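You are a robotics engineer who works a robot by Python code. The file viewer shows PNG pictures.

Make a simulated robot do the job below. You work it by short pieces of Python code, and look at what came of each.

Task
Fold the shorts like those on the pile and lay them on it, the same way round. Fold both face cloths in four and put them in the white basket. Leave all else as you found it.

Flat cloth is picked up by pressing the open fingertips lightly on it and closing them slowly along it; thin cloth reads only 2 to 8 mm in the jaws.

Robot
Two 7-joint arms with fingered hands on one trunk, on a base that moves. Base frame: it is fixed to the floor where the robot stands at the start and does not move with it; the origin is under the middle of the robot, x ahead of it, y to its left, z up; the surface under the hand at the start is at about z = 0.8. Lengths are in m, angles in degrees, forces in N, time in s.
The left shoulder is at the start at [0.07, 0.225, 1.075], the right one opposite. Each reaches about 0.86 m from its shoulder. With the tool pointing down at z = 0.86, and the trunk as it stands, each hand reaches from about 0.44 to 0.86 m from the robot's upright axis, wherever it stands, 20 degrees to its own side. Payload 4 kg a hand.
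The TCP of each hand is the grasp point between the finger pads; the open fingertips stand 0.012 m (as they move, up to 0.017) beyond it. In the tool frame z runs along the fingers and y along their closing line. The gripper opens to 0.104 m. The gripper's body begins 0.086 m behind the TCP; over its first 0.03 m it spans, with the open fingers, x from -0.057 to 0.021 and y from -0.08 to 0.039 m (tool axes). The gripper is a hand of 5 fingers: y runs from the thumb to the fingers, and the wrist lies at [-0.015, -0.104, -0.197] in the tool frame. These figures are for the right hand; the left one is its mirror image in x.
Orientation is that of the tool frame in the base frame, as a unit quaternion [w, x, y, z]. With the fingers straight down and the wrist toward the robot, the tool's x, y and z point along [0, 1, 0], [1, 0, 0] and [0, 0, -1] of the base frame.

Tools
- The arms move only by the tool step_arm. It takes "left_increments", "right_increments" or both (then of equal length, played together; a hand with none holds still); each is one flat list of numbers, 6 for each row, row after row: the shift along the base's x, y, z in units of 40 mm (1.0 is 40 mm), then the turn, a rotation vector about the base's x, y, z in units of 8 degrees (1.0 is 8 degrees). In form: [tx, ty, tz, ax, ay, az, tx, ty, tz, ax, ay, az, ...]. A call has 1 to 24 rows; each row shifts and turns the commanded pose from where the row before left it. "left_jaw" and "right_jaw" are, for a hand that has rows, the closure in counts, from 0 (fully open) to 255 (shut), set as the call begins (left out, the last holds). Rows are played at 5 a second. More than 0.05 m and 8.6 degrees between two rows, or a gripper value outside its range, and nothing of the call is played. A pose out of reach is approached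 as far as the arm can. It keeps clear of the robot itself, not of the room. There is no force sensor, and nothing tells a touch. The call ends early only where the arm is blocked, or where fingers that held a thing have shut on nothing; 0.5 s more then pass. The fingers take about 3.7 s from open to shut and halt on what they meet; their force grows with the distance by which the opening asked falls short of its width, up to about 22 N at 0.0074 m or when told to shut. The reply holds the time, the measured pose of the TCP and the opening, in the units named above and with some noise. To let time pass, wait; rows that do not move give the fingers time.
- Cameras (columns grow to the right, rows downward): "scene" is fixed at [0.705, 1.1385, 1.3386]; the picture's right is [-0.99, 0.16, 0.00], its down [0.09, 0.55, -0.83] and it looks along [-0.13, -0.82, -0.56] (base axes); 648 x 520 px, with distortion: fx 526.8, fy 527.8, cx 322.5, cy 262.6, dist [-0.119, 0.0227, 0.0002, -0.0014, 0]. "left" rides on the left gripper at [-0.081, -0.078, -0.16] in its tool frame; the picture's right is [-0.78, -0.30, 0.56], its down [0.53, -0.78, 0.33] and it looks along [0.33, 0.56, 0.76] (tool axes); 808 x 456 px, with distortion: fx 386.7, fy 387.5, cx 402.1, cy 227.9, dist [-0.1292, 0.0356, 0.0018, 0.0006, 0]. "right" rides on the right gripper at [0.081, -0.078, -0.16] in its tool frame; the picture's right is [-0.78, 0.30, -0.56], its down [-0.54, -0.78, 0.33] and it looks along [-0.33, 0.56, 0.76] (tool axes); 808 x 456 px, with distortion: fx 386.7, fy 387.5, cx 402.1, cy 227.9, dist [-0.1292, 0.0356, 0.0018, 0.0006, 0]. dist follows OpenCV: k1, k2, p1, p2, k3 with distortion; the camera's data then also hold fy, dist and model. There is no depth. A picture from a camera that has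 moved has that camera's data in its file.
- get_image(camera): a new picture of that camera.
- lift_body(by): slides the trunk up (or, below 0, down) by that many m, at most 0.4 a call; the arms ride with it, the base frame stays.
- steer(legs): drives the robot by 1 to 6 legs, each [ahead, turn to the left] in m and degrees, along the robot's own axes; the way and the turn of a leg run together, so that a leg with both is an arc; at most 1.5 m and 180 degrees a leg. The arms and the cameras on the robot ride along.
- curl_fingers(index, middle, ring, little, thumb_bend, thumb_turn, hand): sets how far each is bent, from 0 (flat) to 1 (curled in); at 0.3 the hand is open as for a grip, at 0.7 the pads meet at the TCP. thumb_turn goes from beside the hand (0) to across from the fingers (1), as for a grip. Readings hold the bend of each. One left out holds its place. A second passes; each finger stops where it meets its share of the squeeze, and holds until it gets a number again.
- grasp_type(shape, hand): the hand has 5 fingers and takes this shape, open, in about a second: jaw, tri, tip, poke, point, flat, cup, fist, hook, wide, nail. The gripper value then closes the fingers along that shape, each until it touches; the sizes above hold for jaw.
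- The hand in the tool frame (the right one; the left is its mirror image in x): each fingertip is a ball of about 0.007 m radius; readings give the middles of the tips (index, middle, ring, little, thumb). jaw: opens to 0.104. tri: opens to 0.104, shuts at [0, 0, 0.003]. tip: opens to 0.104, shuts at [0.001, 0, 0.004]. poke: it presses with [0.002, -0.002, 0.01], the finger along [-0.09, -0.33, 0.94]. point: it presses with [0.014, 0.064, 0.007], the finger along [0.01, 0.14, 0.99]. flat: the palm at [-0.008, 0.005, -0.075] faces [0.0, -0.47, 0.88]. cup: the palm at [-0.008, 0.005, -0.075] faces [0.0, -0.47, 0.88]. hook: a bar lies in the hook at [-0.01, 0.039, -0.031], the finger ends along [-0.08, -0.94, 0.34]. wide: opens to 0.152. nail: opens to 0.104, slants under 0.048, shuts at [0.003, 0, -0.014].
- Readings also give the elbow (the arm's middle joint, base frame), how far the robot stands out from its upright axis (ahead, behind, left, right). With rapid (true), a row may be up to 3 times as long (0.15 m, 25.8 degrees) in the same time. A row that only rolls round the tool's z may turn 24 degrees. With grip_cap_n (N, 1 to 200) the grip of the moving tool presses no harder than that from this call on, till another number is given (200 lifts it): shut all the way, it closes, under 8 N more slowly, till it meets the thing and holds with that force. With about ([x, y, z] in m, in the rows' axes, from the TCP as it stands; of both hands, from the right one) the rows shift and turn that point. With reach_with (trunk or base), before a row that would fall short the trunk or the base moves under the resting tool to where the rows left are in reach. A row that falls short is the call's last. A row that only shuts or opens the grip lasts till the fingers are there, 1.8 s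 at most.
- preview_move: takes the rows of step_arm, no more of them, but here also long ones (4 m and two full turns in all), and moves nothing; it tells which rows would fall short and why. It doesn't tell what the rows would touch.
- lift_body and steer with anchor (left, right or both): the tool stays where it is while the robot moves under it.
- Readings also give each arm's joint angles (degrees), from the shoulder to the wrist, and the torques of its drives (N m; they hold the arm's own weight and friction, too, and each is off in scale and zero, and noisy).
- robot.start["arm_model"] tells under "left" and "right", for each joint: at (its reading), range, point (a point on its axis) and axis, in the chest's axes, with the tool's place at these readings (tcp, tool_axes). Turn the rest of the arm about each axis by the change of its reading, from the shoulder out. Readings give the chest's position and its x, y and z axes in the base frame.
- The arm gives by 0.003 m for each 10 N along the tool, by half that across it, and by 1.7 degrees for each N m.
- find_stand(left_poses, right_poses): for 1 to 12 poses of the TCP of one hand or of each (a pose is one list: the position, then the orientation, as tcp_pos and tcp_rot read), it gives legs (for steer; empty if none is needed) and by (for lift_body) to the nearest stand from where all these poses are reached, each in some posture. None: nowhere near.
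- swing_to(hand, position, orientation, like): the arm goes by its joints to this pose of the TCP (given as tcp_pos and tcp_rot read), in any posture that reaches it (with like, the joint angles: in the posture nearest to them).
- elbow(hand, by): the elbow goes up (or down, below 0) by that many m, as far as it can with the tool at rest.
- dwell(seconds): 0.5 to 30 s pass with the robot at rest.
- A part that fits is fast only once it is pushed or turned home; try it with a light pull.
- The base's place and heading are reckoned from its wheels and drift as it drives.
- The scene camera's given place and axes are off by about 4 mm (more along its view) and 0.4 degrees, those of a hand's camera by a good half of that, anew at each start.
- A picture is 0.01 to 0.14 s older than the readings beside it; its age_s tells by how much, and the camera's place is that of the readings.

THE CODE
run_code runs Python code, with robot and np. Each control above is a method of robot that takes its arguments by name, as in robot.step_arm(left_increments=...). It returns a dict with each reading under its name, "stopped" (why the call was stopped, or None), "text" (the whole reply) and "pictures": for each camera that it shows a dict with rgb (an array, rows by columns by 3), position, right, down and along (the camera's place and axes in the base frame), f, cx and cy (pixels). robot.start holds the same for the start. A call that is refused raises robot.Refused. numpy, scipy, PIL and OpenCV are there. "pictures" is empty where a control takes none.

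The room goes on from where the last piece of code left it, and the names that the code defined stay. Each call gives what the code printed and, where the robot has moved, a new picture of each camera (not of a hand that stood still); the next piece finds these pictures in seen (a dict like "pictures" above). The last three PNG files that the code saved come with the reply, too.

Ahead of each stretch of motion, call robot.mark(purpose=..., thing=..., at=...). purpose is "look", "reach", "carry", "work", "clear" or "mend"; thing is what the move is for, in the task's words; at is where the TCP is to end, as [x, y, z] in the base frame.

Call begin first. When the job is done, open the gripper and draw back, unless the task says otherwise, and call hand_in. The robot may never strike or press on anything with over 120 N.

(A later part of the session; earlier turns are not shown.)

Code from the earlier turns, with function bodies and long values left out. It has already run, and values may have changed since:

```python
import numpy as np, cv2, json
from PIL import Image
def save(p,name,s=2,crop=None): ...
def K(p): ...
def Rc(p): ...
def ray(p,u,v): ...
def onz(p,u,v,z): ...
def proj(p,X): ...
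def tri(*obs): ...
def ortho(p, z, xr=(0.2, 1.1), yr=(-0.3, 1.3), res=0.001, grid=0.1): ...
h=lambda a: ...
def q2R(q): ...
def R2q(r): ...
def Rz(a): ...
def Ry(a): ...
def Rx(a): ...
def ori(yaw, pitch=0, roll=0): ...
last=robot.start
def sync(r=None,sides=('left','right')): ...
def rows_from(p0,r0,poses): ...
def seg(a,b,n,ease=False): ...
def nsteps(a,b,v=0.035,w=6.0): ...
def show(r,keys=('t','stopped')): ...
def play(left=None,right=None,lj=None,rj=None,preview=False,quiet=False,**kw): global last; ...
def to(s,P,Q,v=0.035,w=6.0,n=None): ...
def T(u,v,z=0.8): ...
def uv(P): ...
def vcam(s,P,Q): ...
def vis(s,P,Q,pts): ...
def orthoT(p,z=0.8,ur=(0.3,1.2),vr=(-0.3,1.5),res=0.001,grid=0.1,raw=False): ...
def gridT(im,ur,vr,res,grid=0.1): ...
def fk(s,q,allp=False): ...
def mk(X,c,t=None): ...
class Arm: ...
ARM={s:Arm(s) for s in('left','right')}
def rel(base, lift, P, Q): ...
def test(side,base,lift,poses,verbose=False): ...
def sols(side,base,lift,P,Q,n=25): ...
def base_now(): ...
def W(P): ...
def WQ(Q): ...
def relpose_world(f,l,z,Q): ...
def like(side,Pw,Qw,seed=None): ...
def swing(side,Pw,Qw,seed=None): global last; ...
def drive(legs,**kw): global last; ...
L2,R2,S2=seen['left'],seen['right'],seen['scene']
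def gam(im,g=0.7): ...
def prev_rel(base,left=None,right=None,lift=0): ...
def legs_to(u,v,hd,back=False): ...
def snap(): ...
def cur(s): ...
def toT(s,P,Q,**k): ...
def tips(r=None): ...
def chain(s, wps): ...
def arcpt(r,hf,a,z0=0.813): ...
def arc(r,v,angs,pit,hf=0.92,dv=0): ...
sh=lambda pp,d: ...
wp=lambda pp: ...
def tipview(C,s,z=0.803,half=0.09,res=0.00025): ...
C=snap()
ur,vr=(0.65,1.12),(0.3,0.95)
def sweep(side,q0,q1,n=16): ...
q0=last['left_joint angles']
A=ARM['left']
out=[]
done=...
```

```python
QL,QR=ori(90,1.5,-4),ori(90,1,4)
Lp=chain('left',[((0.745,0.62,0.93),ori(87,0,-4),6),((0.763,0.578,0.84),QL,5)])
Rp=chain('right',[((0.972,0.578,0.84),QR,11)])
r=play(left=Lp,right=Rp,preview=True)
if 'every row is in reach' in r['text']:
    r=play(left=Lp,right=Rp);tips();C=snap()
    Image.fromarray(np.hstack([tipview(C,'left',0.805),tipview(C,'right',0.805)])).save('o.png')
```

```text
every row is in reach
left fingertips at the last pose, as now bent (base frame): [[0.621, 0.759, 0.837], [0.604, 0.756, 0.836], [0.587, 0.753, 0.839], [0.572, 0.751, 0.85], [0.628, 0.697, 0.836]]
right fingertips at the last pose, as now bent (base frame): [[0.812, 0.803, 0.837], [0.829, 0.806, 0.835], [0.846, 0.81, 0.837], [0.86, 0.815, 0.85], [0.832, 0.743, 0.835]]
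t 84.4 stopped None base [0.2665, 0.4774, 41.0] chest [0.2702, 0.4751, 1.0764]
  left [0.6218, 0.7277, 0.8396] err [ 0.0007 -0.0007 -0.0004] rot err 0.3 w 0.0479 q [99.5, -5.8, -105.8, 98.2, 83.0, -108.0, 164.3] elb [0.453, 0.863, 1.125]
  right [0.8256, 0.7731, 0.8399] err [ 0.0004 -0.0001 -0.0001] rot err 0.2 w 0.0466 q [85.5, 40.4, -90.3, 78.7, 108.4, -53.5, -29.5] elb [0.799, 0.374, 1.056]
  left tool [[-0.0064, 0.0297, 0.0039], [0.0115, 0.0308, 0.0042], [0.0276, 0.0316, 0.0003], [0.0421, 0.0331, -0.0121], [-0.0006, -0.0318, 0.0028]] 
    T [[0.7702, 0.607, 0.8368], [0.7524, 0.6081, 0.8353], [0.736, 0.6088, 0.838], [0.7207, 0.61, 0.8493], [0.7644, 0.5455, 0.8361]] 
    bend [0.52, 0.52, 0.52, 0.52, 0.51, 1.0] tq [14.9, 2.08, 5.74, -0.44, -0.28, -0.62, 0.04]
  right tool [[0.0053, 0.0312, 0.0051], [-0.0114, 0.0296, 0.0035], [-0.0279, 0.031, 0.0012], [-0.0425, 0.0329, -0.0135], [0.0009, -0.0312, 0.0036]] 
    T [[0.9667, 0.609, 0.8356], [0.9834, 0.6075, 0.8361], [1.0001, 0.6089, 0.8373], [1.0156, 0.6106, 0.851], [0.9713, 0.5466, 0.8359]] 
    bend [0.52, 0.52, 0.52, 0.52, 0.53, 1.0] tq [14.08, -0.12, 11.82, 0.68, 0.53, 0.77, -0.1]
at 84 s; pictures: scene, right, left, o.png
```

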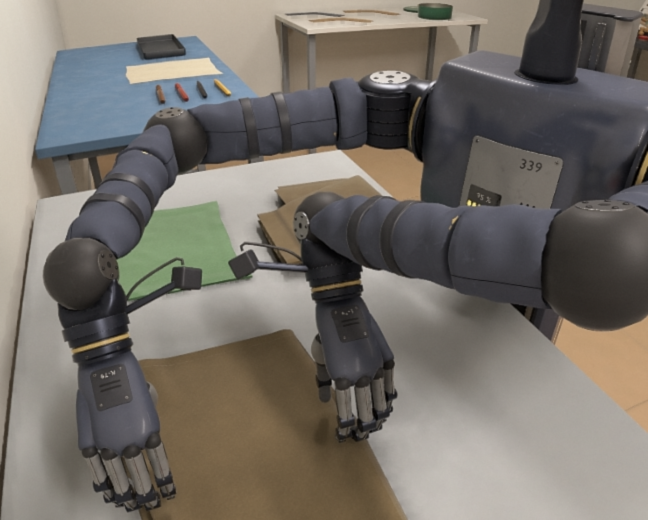

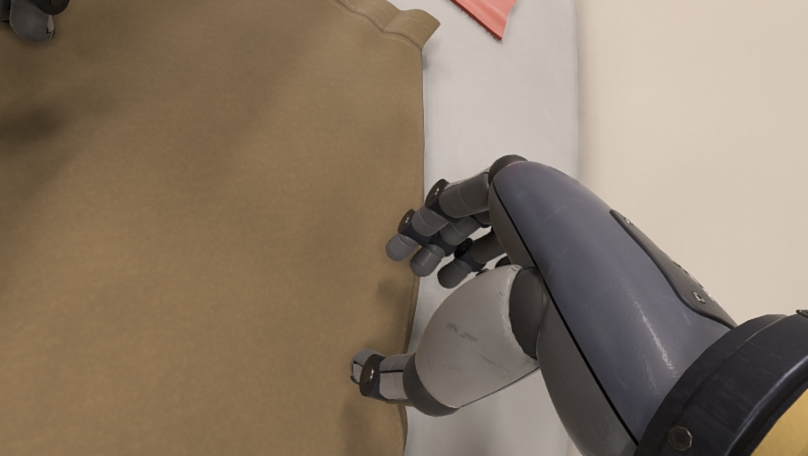

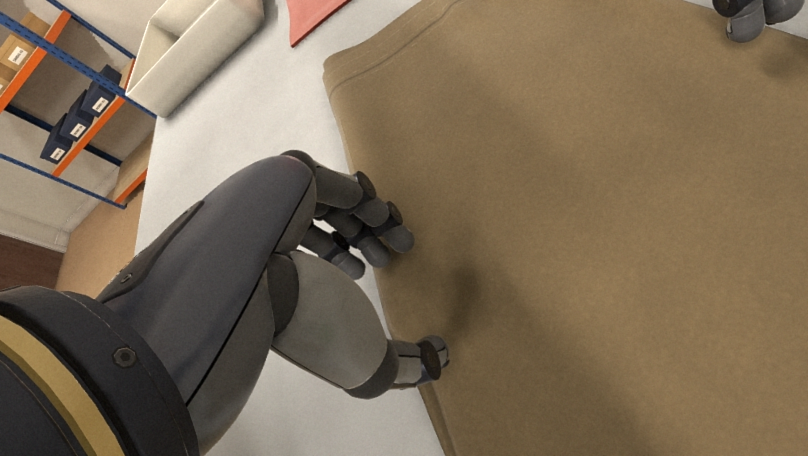

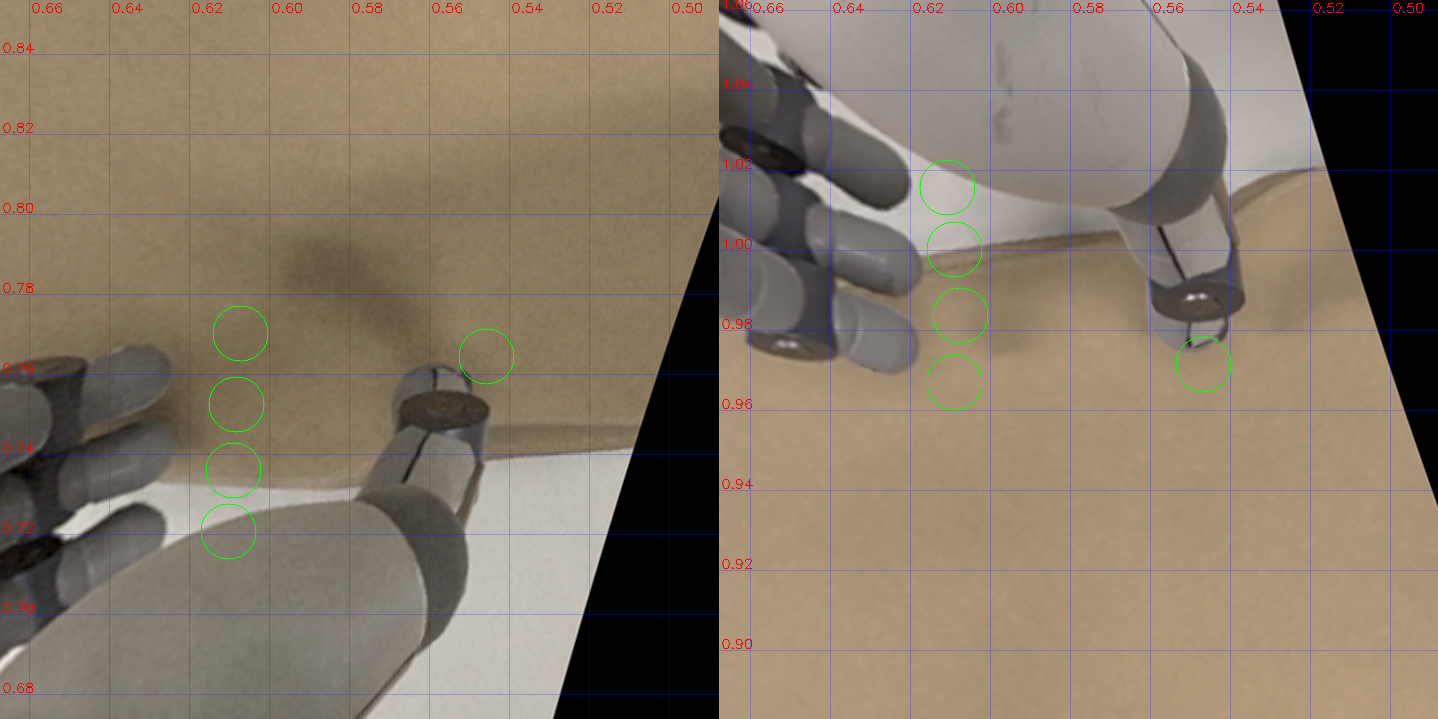

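```python
r=play(left=chain('left',[((0.763,0.578,0.8125),QL,4)]),right=chain('right',[((0.972,0.578,0.8132),QR,4)]));tips()
robot.mark(purpose='work',thing='shorts: pinch the fold line and lift so they fold across',at=list(T(0.87,0.578,1.12)))
r=play(left=chain('left',[((0.763,0.578,0.8125),QL,11)]),right=chain('right',[((0.972,0.578,0.8132),QR,11)]),lj=255,rj=255);tips()
r=play(left=chain('left',[((0.763,0.578,0.825),QL,2),((0.763,0.578,0.875),QL,3)]),right=chain('right',[((0.972,0.578,0.825),QR,2),((0.972,0.578,0.875),QR,3)]));tips()
C=snap()
save(gam(C['left']['rgb'],0.7),'l.png',3,(250,150,650,456));save(gam(C['right']['rgb'],0.7),'r.png',3,(158,150,558,456))
```

```text
t 85.7 stopped None base [0.2665, 0.4775, 41.0] chest [0.2691, 0.4748, 1.0769]
  left [0.6212, 0.7276, 0.8145] err [ 0.0001 -0.0008  0.002 ] rot err 0.2 w 0.0479 q [91.3, -4.9, -103.3, 97.2, 75.1, -112.4, 163.7] elb [0.454, 0.869, 1.08]
  right [0.8254, 0.7742, 0.8159] err [0.0002 0.001  0.0027] rot err 0.4 w 0.0473 q [83.0, 39.8, -90.7, 77.7, 107.8, -51.2, -31.0] elb [0.798, 0.377, 1.044]
  left tool [[-0.0064, 0.0297, 0.0039], [0.0113, 0.0296, 0.0031], [0.0283, 0.0319, 0.0006], [0.0421, 0.0331, -0.0121], [-0.0009, -0.0329, 0.0027]] 
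    T [[0.7696, 0.607, 0.8118], [0.7519, 0.6069, 0.8113], [0.7348, 0.6092, 0.8126], [0.7201, 0.6101, 0.8243], [0.764, 0.5444, 0.8111]] 
    bend [0.52, 0.52, 0.51, 0.52, 0.51, 1.0] tq [11.94, -0.44, 3.75, 0.39, 0.34, -0.06, -0.1]
  right tool [[0.006, 0.0301, 0.0041], [-0.0114, 0.0296, 0.0035], [-0.0279, 0.031, 0.0012], [-0.0425, 0.0329, -0.0135], [0.0008, -0.0336, 0.0024]] 
    T [[0.9661, 0.609, 0.8127], [0.9835, 0.6086, 0.8122], [1.0001, 0.61, 0.8135], [1.0156, 0.6117, 0.8273], [0.9715, 0.5453, 0.813]] 
    bend [0.52, 0.52, 0.52, 0.52, 0.53, 1.0] tq [12.77, 0.72, 8.79, 0.13, 0.3, 0.39, -0.19]
t 90.0 stopped None base [0.2665, 0.4774, 41.0] chest [0.2689, 0.4746, 1.0765]
  left [0.6207, 0.7275, 0.8154] err [-0.0004 -0.0009  0.0029] rot err 0.1 w 0.0 q [91.4, -4.9, -103.3, 97.3, 75.2, -112.5, 163.6] elb [0.454, 0.869, 1.08]
  right [0.8252, 0.7745, 0.817] err [-0.      0.0013  0.0038] rot err 0.4 w 0.0 q [83.1, 39.8, -90.6, 77.7, 107.8, -51.3, -31.0] elb [0.798, 0.376, 1.044]
  left tool [[-0.0073, 0.0029, 0.004], [0.0109, 0.0042, 0.0034], [0.0277, 0.0012, 0.0021], [0.0424, 0.0023, -0.012], [-0.0033, -0.013, 0.0034]] 
    T [[0.77, 0.5802, 0.812], [0.7518, 0.5816, 0.8113], [0.735, 0.5786, 0.8114], [0.7193, 0.5793, 0.8244], [0.766, 0.5643, 0.8119]] 
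    bend [0.69, 0.71, 0.71, 0.72, 0.67, 1.0] tq [11.68, 0.18, 4.19, 0.05, 0.03, 0.16, -0.03]
  right tool [[0.0059, 0.0018, 0.0036], [-0.0104, 0.0047, 0.0036], [-0.0291, -0.0004, 0.0001], [-0.043, 0.001, -0.012], [-0.0009, -0.0125, 0.003]] 
    T [[0.9661, 0.5811, 0.8138], [0.9824, 0.584, 0.8128], [1.0013, 0.5789, 0.8151], [1.0159, 0.5801, 0.8263], [0.973, 0.5668, 0.8137]] 
    bend [0.7, 0.7, 0.72, 0.72, 0.67, 1.0] tq [12.45, 1.03, 7.64, 0.49, 0.06, 0.22, -0.11]
t 91.6 stopped None base [0.2665, 0.4774, 41.0] chest [0.2704, 0.4753, 1.0758]
  left [0.6217, 0.7279, 0.8744] err [ 0.0006 -0.0005 -0.0006] rot err 0.1 w 0.0 q [98.7, -4.2, -98.9, 98.6, 82.1, -115.1, 162.1] elb [0.449, 0.87, 1.122]
  right [0.8258, 0.7738, 0.8748] err [ 0.0006  0.0006 -0.0002] rot err 0.2 w 0.0 q [88.5, 40.5, -88.7, 79.1, 108.9, -57.0, -27.7] elb [0.8, 0.373, 1.069]
  left tool [[-0.0074, 0.0037, 0.0038], [0.0099, 0.0036, 0.0036], [0.0278, 0.0002, 0.0012], [0.0424, 0.0023, -0.012], [-0.0028, -0.0123, 0.0041]] 
    T [[0.7712, 0.5812, 0.8712], [0.7539, 0.5811, 0.8702], [0.7359, 0.5777, 0.8713], [0.7204, 0.5795, 0.8835], [0.7666, 0.5652, 0.8702]] 
    bend [0.68, 0.71, 0.71, 0.72, 0.68, 1.0] tq [14.1, 1.06, 5.62, -0.78, -0.36, -0.73, 0.1]
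  right tool [[0.0059, 0.0018, 0.0036], [-0.0104, 0.0047, 0.0036], [-0.0291, -0.0004, 0.0001], [-0.043, 0.001, -0.012], [-0.0009, -0.0116, 0.0027]] 
    T [[0.9666, 0.5803, 0.8716], [0.9828, 0.5832, 0.8706], [1.0017, 0.5781, 0.8728], [1.0164, 0.5794, 0.8839], [0.9734, 0.5669, 0.8719]] 
    bend [0.7, 0.71, 0.72, 0.72, 0.68, 1.0] tq [14.54, 0.49, 11.46, 0.09, 0.36, 0.86, -0.12]
at 92 s; pictures: scene, right, left, l.png, r.png
```

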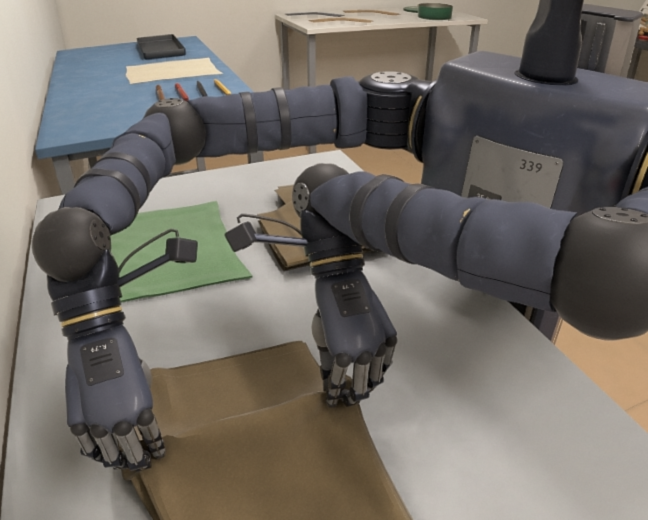

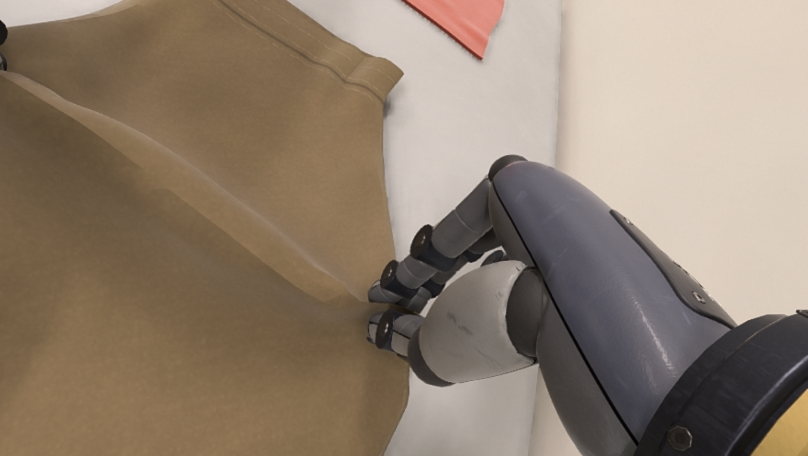

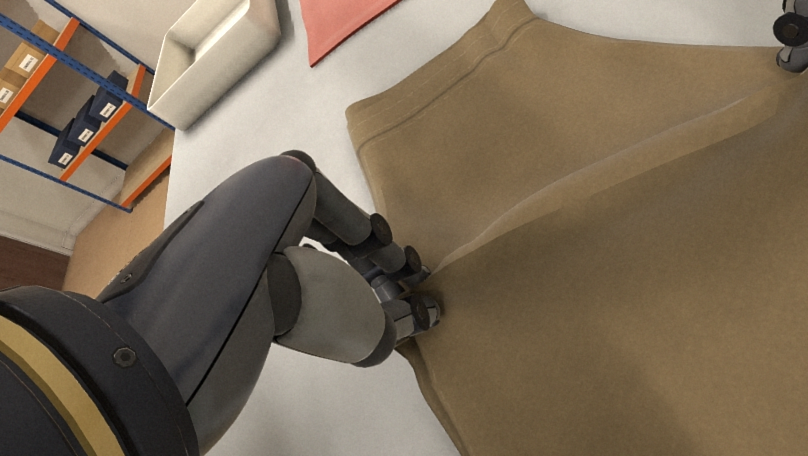

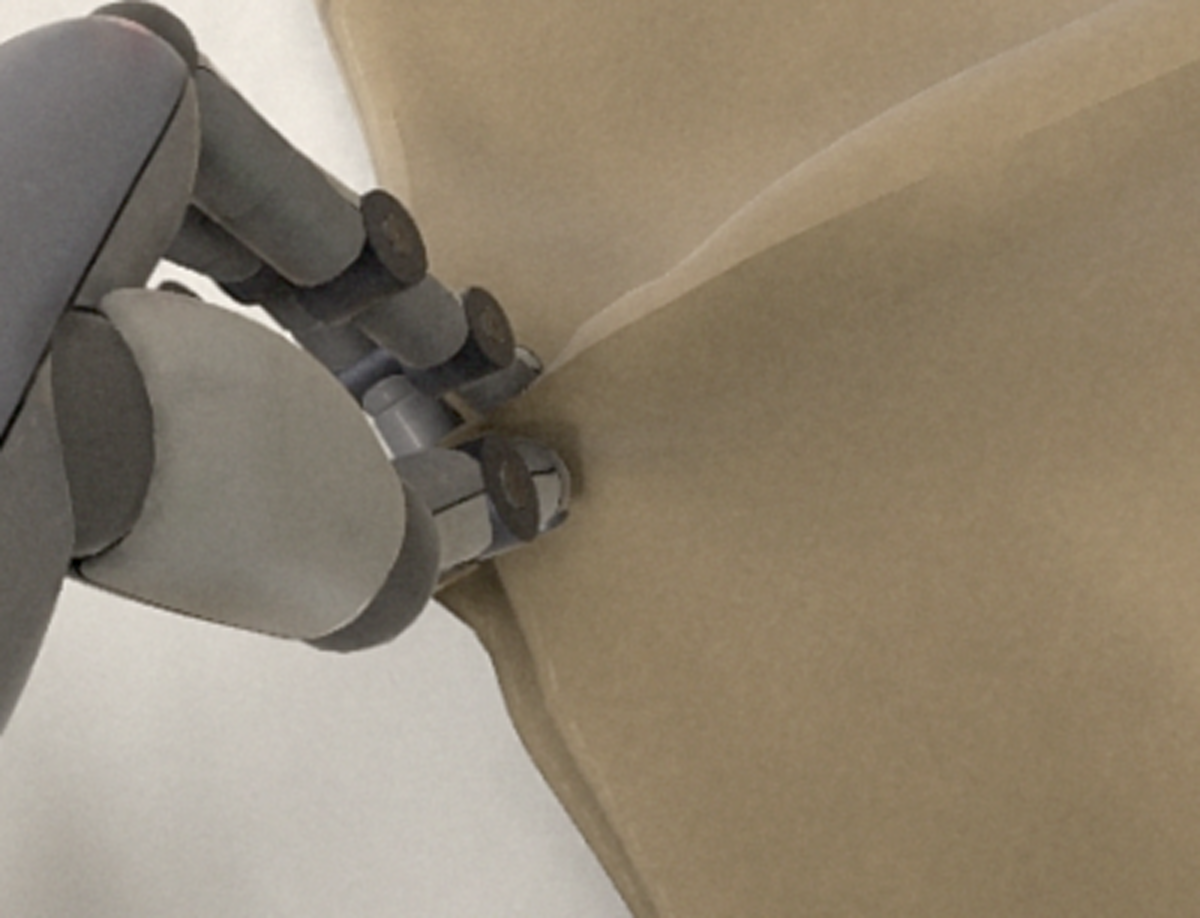

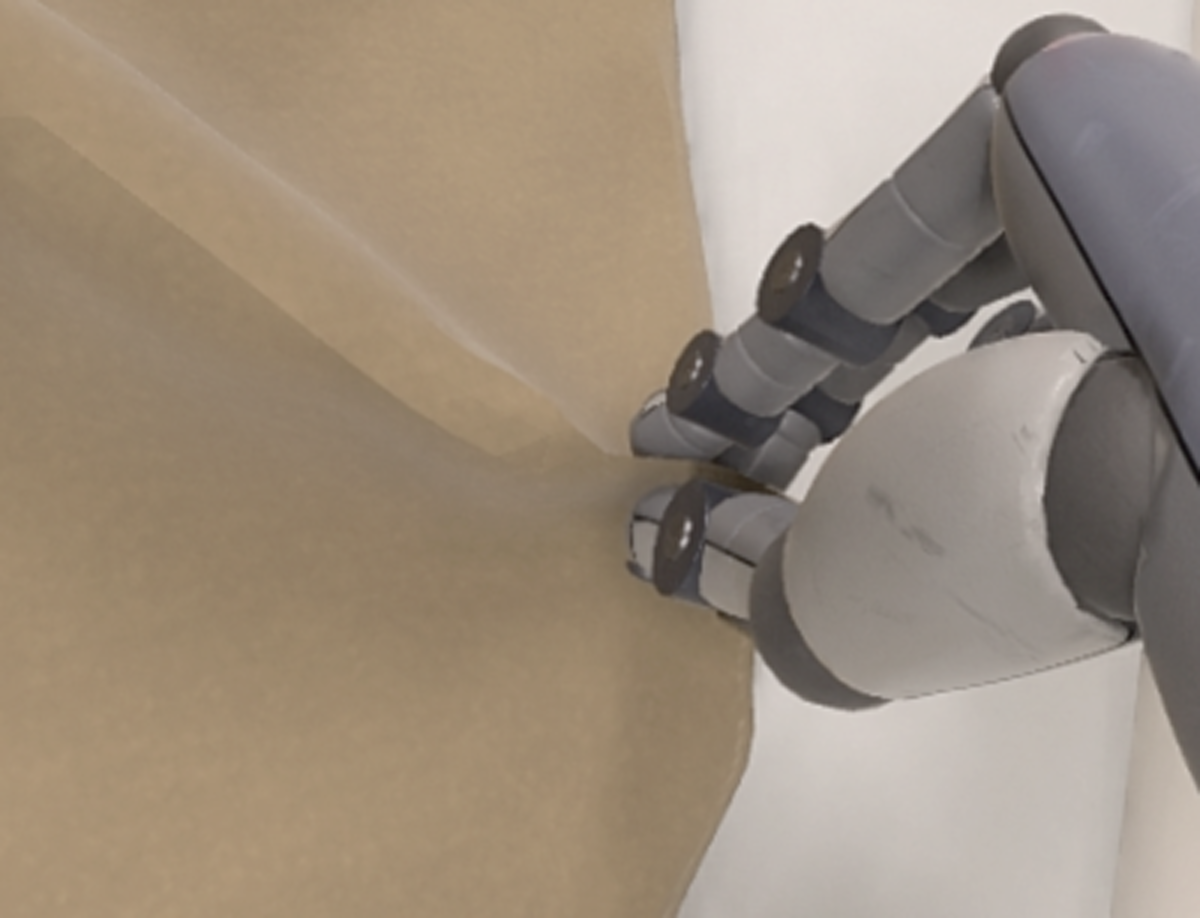

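```python
QS={'left':np.radians([90,40,-85,95,70,-80,70]),'right':np.radians([90,40,-85,95,70,-80,70])}
lay=[(0.725,1.13,5),(0.725,1.085,8),(0.6,0.97,22),(0.462,0.853,38),(0.42,0.87,38)]
for lift in(0.08,0.15,0.22):
  for bv in(0.1,0.16):
    print(lift,bv,[(bu,float(test('left',(bu,bv,0),lift,[((u,0.199,z),ori(0,p,-4)) for u,z,p in lay])),float(test('right',(bu,bv,0),lift,[((u,-0.01,z),ori(0,p,4)) for u,z,p in lay]))) for bu in(-0.08,-0.04,0,0.04)])
```

```text
0.08 0.1 [(-0.08, 5.2, 10.0), (-0.04, 10.0, 9.3), (0, 5.2, 4.4), (0.04, 1.2, 0.4)]
0.08 0.16 [(-0.08, -1227.3, 12.6), (-0.04, 15.1, 6.8), (0, 10.6, 1.8), (0.04, 7.0, -22.5)]
0.15 0.1 [(-0.08, 25.6, 25.0), (-0.04, 20.6, 19.9), (0, 16.3, 15.6), (0.04, 12.9, 12.3)]
0.15 0.16 [(-0.08, 11.7, 22.9), (-0.04, 25.2, 17.8), (0, 21.1, 13.4), (0.04, 17.9, 9.9)]
0.22 0.1 [(-0.08, 30.5, 31.9), (-0.04, 33.1, 32.5), (0, 29.2, 28.6), (0.04, 26.2, 25.6)]
0.22 0.16 [(-0.08, 20.0, 35.3), (-0.04, 31.7, 30.5), (0, 33.6, 26.6), (0.04, 30.7, 23.5)]
at 92 s; pictures: none, as the robot has not moved
```

```python
def lift(by,**kw):
    global last
    r=robot.lift_body(by=by,**kw);last=r;sync(r);show(r)
    if r['stopped']:print(r['text'])
    return r
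r=lift(0.22)
def pair(mid0,yaw0,mid1,yaw1,n,half=0.1045,p0=1.2,p1=5,zup=0):
    Lp,Rp=[],[]
    for i in range(1,n+1):
        t=i/n;t=0.5*t+0.25*(1-np.cos(np.pi*t));m=np.array(mid0)*(1-t)+np.array(mid1)*t;y=yaw0*(1-t)+yaw1*t;p=p0*(1-t)+p1*t
        d=Rz(y).apply([0,half,0])
        Lp.append((W(m+d),WQ(ori(y,p,-4))));Rp.append((W(m-d),WQ(ori(y,p,4))))
    return Lp,Rp
b=base_now();m0=(cur('left')[0]+cur('right')[0])/2
m1=np.r_[np.array(b[:2])+Rz(b[2]).apply([0.62,-0.06,0])[:2],1.13];print(m0,m1,b)
robot.mark(purpose='carry',thing='folded shorts to the pile',at=list(T(0.462,0.095,0.853)))
Lp,Rp=pair(m0,90,m1,b[2]+5,14)
r=play(left=Lp,right=Rp,preview=True)
if 'every row is in reach' in r['text']:
    r=play(left=Lp,right=Rp)
```

```text
t 95.0 stopped None base [0.2665, 0.4774, 41.0] chest [0.2709, 0.4755, 1.2953]
  left [0.6224, 0.7278, 1.0932] err [0. 0. 0.] rot err 0.0 w 0.0 q [98.6, -4.3, -98.9, 98.5, 82.0, -115.1, 162.1] elb [0.449, 0.87, 1.341]
  right [0.8261, 0.7742, 1.0938] err [0. 0. 0.] rot err 0.0 w 0.0 q [88.7, 40.5, -89.2, 79.1, 109.2, -56.8, -27.8] elb [0.8, 0.374, 1.29]
[0.86865 0.57795 1.0935 ] [0.93587096 0.65310997 1.13      ] (np.float64(0.3628), np.float64(0.409), 28.6)
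every row is in reach
left fingertips at the last pose, as now bent (base frame): [[0.706, 0.91, 1.127], [0.694, 0.922, 1.127], [0.678, 0.931, 1.128], [0.668, 0.942, 1.14], [0.692, 0.901, 1.127]]
right fingertips at the last pose, as now bent (base frame): [[0.845, 0.772, 1.127], [0.858, 0.762, 1.126], [0.868, 0.747, 1.129], [0.88, 0.736, 1.14], [0.841, 0.757, 1.127]]
t 98.8 stopped None base [0.2665, 0.4774, 41.0] chest [0.2703, 0.4756, 1.2959]
  left [0.6976, 0.9116, 1.1307] err [-0.001   0.0002  0.0007] rot err 0.1 w 0.0 q [107.9, 24.6, -109.0, 99.3, 61.1, -67.2, 90.8] elb [0.319, 0.975, 1.384]
  right [0.8484, 0.7662, 1.1305] err [-0.0006 -0.      0.0005] rot err 0.3 w 0.0 q [100.0, 44.5, -99.9, 100.8, 62.0, -58.4, 62.8] elb [0.798, 0.348, 1.336]
at 99 s; pictures: scene, right, left
```

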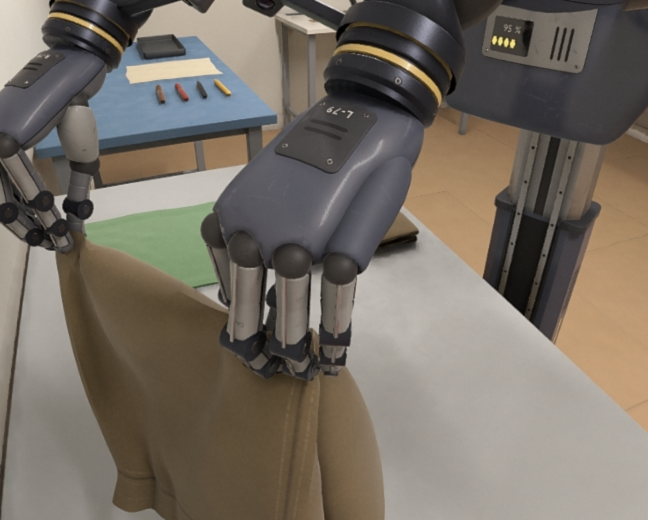

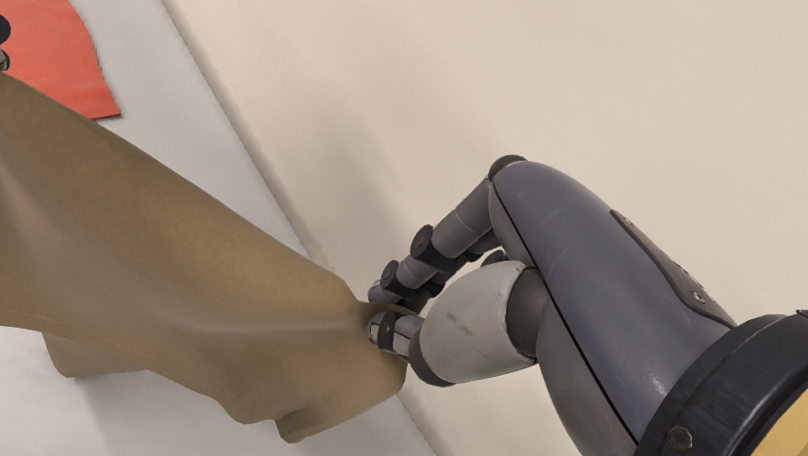

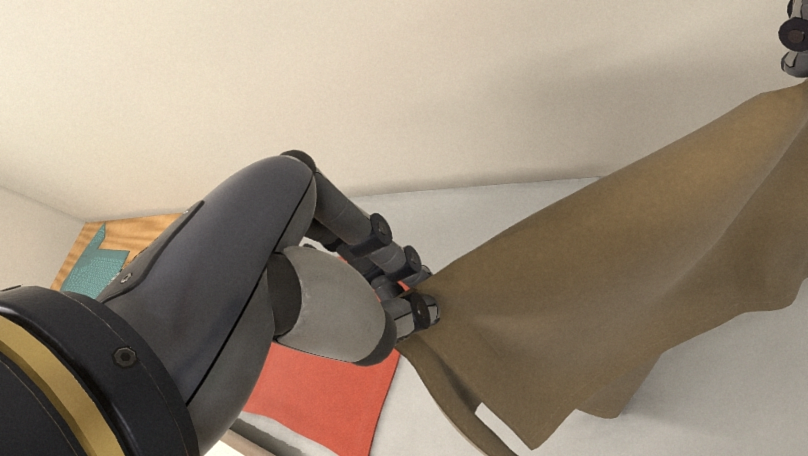

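```python
r=drive([[-0.40,6],[0,-39]])
C=snap()
for s in('left','right'):print(s,cur(s)[0])
save(gam(C['scene']['rgb'],0.7),'s.png',4,(200,0,520,300))
ur,vr=(0.35,0.85),(-0.2,0.4)
Image.fromarray(np.hstack([gam(orthoT(C[c],0.826,ur,vr,0.0007,0.05)) for c in('left','right')])).save('o.png')
```

```text
t 107.2 stopped None base [-0.0234, 0.1907, 7.9] chest [-0.0232, 0.1903, 1.2959]
  left [0.5724, 0.3237, 1.1311] err [0. 0. 0.] rot err 0.0 w 0.0 q [107.8, 24.7, -108.8, 99.3, 61.3, -67.3, 90.6] elb [0.29, 0.584, 1.384]
  right [0.6202, 0.1189, 1.1308] err [0. 0. 0.] rot err 0.0 w 0.0 q [100.0, 44.5, -99.8, 100.7, 62.0, -58.5, 62.7] elb [0.35, -0.203, 1.336]
 base T [ 0.0181  0.1913 -4.5   ]
left [0.6286 0.1932 1.1311]
right [ 0.6313 -0.0171  1.1308]
at 108 s; pictures: scene, right, left, s.png, o.png
```

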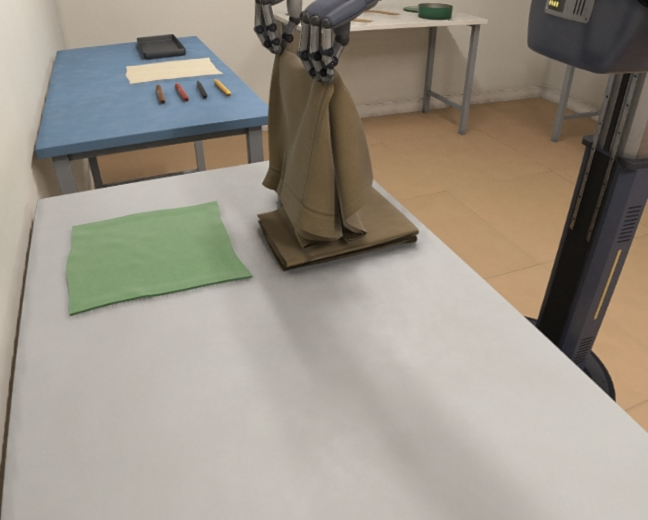

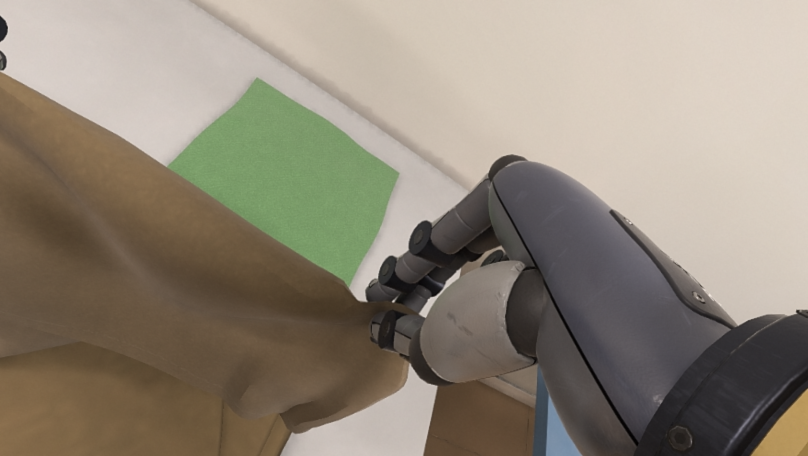

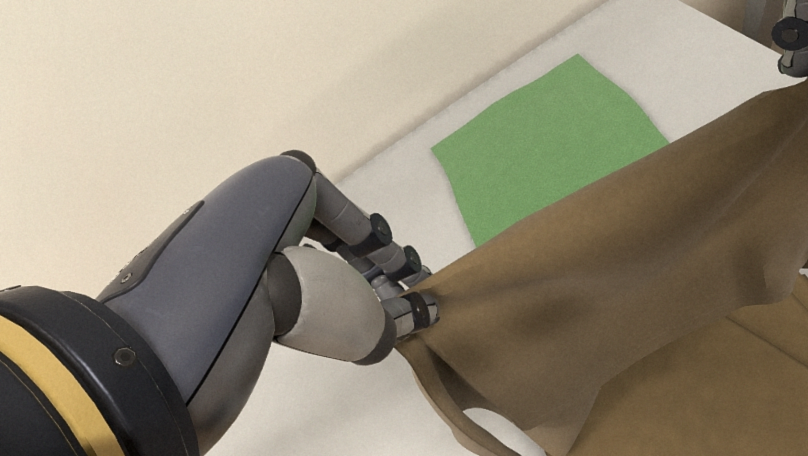

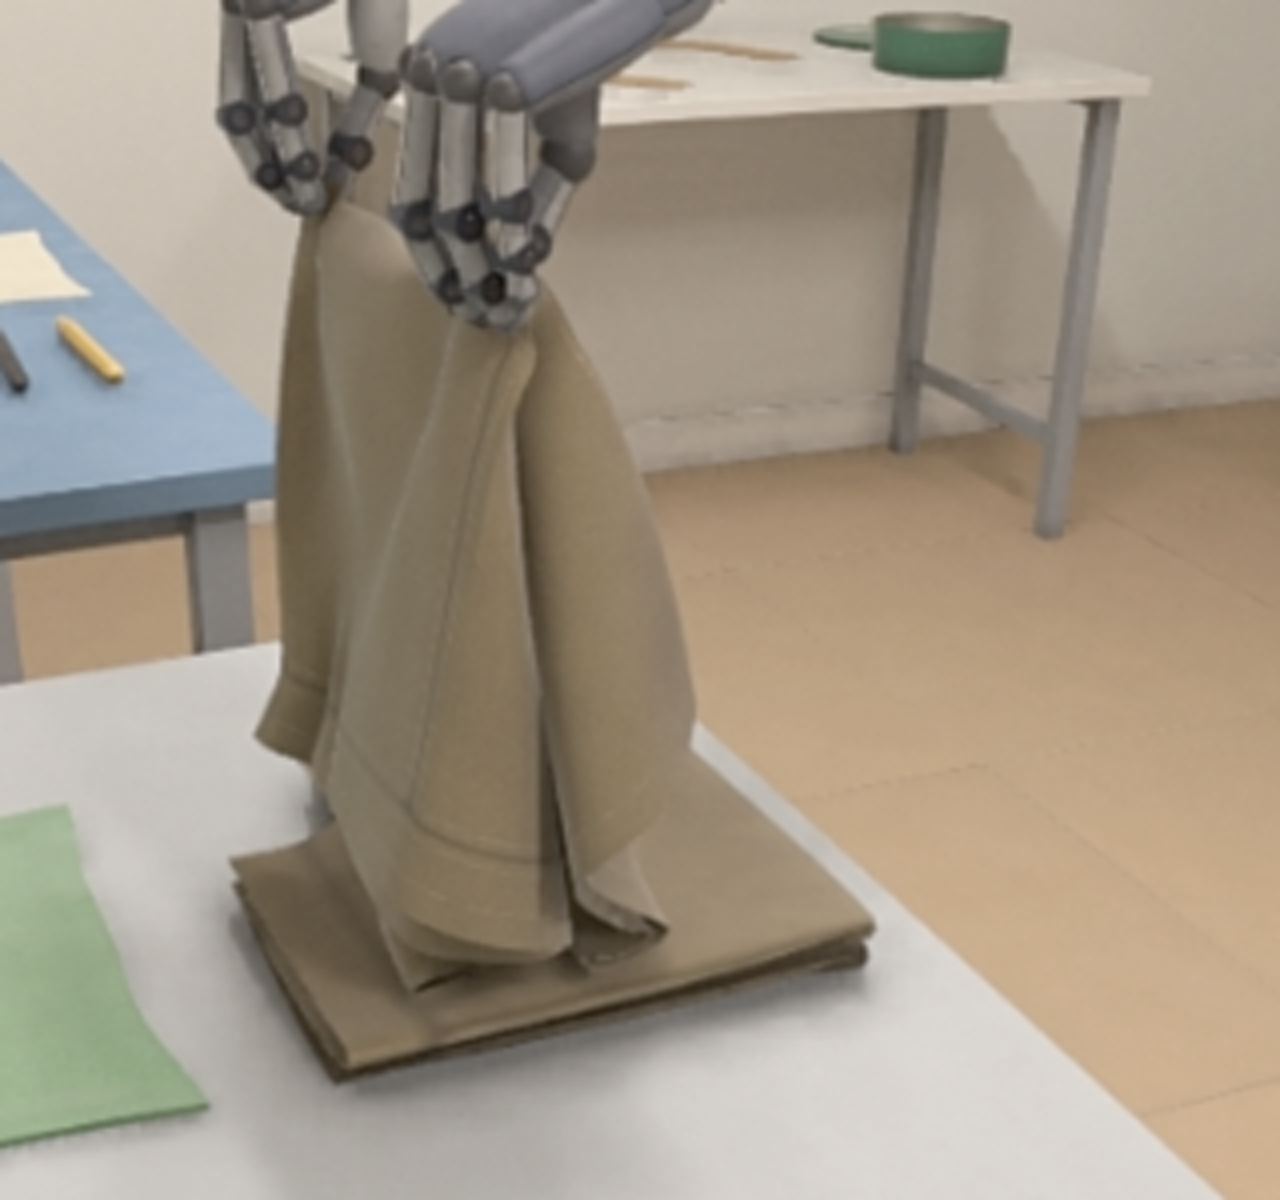

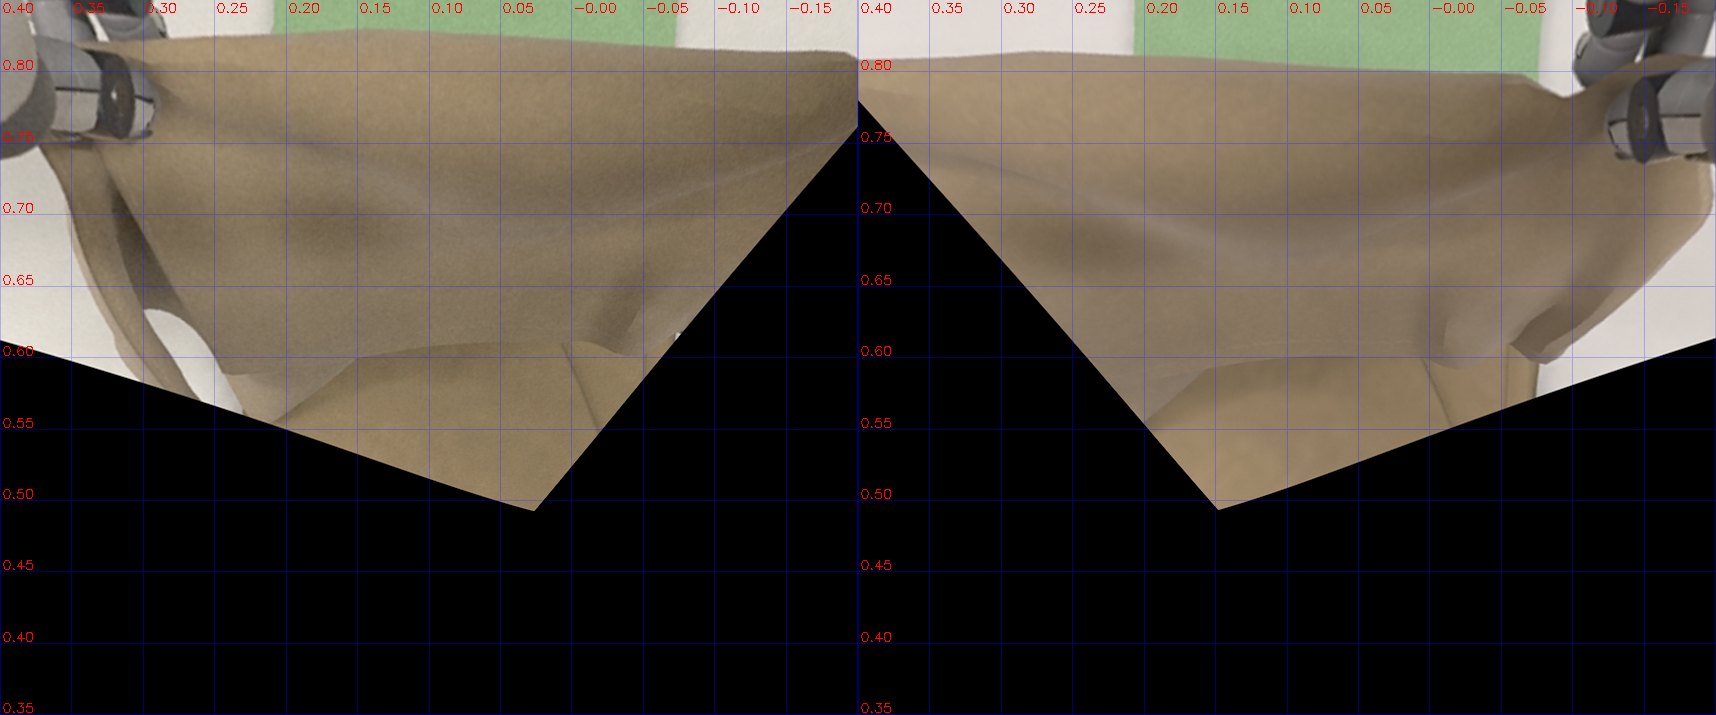

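```python
for a,b in(((430.5,149),(257,78)),((577,54),(399,174))):
    X,e=tri((C['left'],*a),(C['right'],*b));print(uv(X),e,uv(onz(C['left'],*a,0.803)),uv(onz(C['right'],*b,0.803)))
print('scene',uv(onz(C['scene'],69.5,314,0.803)),uv(onz(C['scene'],72.5,226,0.803)))
print('start L2',uv(onz(L2,341,70,0.803)))
from scipy.interpolate import PchipInterpolator
def smooth(pts,ns):
    pts=np.array(pts,float);t=np.r_[0,np.cumsum(ns)];return PchipInterpolator(t,pts)(np.arange(1,t[-1]+1))
vL,vR=0.200,-0.012
c=cur('left')[0]
key=[(c[0],c[2],5,c[1]-vL),(0.76,1.125,14,0),(0.82,1.075,22,0),(0.76,1.01,24,0),(0.66,0.97,27,0),(0.56,0.914,32,0),(0.50,0.877,36,0)]
pp=smooth(key,[4,3,4,4,5,3])
Lp=[(W((u,vL+dv,z)),WQ(ori(0,p,-4))) for u,z,p,dv in pp];Rp=[(W((u,vR+dv,z)),WQ(ori(0,p,4))) for u,z,p,dv in pp]
r=play(left=Lp,right=Rp,preview=True)
```

```text
[1.0609 0.2104 0.8106] [0.0018, 0.0018] [1.072  0.2121 0.803 ] [1.0665 0.2124 0.803 ]
[ 1.0917 -0.0965  0.7814] [0.0026, 0.0026] [ 1.0719 -0.0876  0.803 ] [ 1.0644 -0.0897  0.803 ]
scene [1.0781 0.2116 0.803 ] [ 1.0749 -0.0932  0.803 ]
start L2 [1.0692 0.2112 0.803 ]
every row is in reach
left fingertips at the last pose, as now bent (base frame): [[0.454, 0.297, 0.876], [0.45, 0.314, 0.875], [0.442, 0.331, 0.874], [0.433, 0.344, 0.885], [0.44, 0.298, 0.868]]
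right fingertips at the last pose, as now bent (base frame): [[0.493, 0.104, 0.876], [0.5, 0.088, 0.876], [0.498, 0.069, 0.876], [0.496, 0.052, 0.885], [0.483, 0.093, 0.868]]
at 111 s; pictures: scene
```

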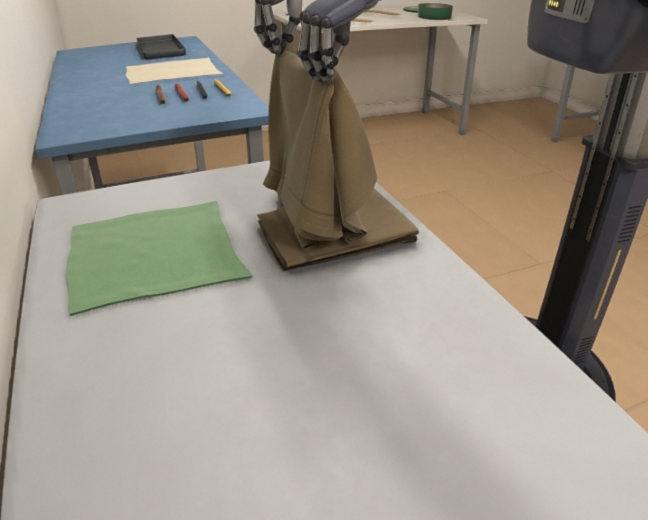

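```python
r=play(left=Lp[:15],right=Rp[:15])
C=snap();save(gam(C['scene']['rgb'],0.7),'s.png',5,(160,60,460,310))
```

```text
t 114.1 stopped None base [-0.0234, 0.1907, 7.9] chest [-0.0229, 0.1912, 1.2952]
  left [0.6019, 0.3383, 0.9702] err [0.0002 0.0012 0.0002] rot err 0.1 w 0.0 q [83.0, 22.5, -116.9, 95.8, 8.0, -68.5, 116.2] elb [0.305, 0.575, 1.248]
  right [0.6474, 0.1309, 0.9706] err [0.0002 0.0009 0.0006] rot err 0.2 w 0.0 q [65.5, 43.0, -92.1, 97.4, -0.4, -47.1, 92.2] elb [0.335, -0.199, 1.189]
at 115 s; pictures: scene, right, left, s.png
```

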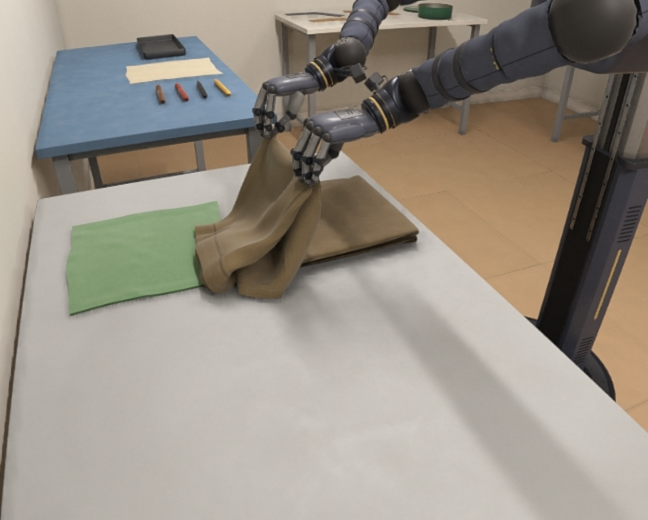

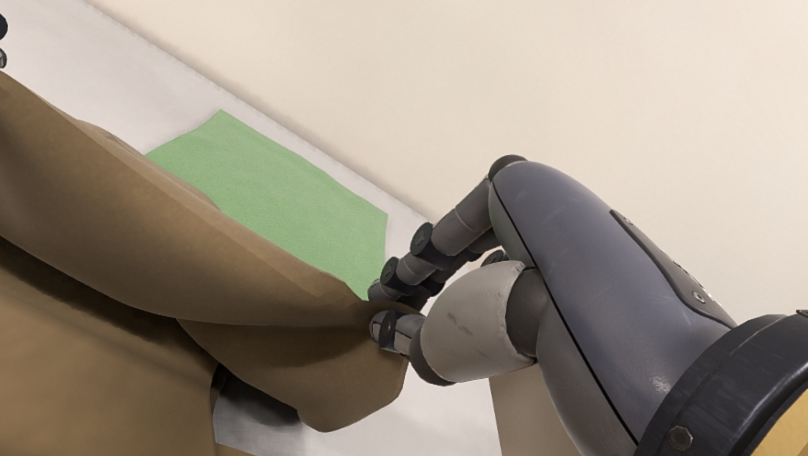

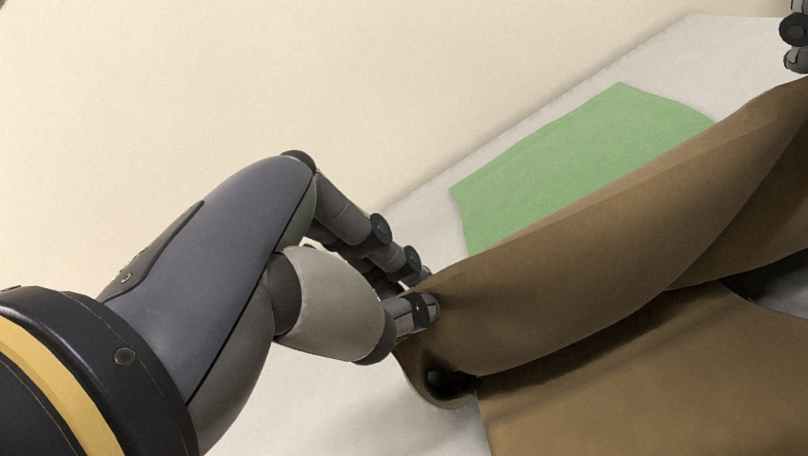

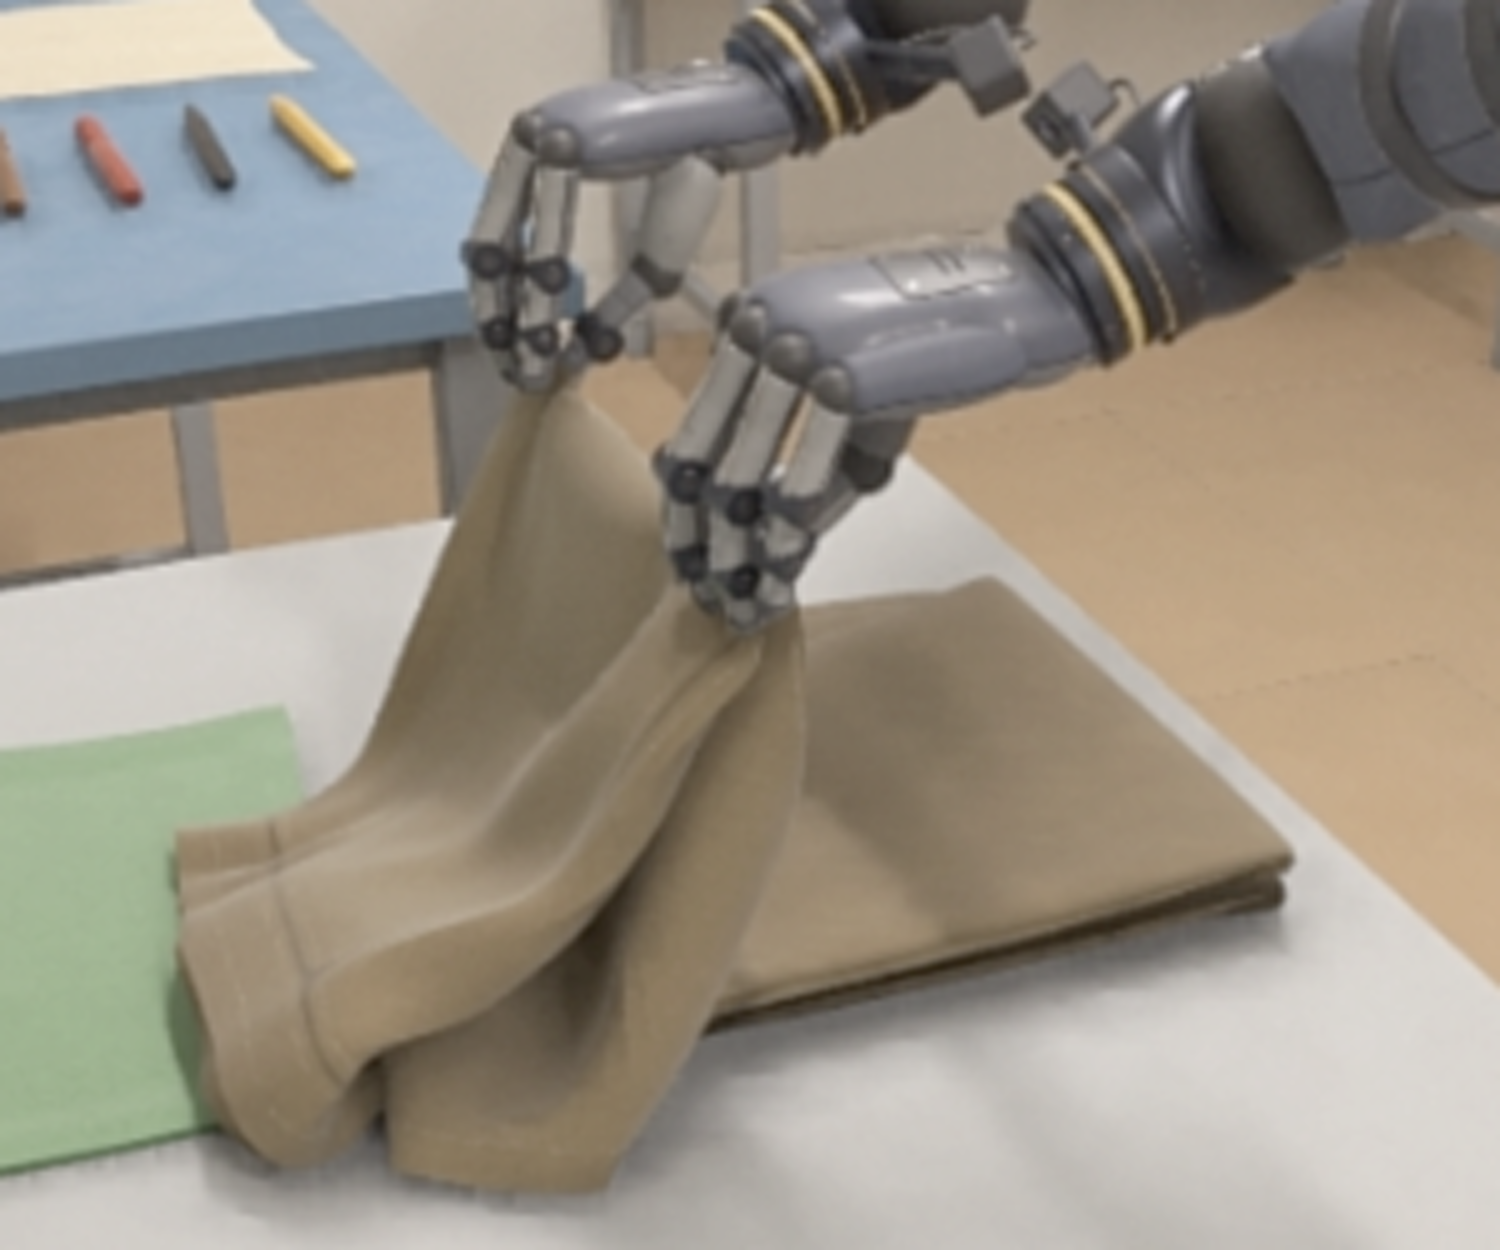

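```python
r=play(left=Lp[15:],right=Rp[15:])
C=snap();save(gam(C['scene']['rgb'],0.7),'s.png',6,(210,110,470,310))
```

```text
t 116.9 stopped None base [-0.0234, 0.1907, 7.9] chest [-0.0228, 0.1909, 1.2963]
  left [0.4454, 0.3026, 0.8767] err [ 0.     -0.0001 -0.0003] rot err 0.3 w 0.0 q [60.7, 19.7, -123.6, 105.9, -20.8, -96.6, 125.5] elb [0.269, 0.555, 1.132]
  right [0.491, 0.0964, 0.8772] err [0.0001 0.0008 0.0002] rot err 0.2 w 0.0 q [39.9, 50.8, -95.4, 111.0, -43.7, -61.6, 114.1] elb [0.251, -0.243, 1.123]
at 117 s; pictures: scene, right, left, s.png
```

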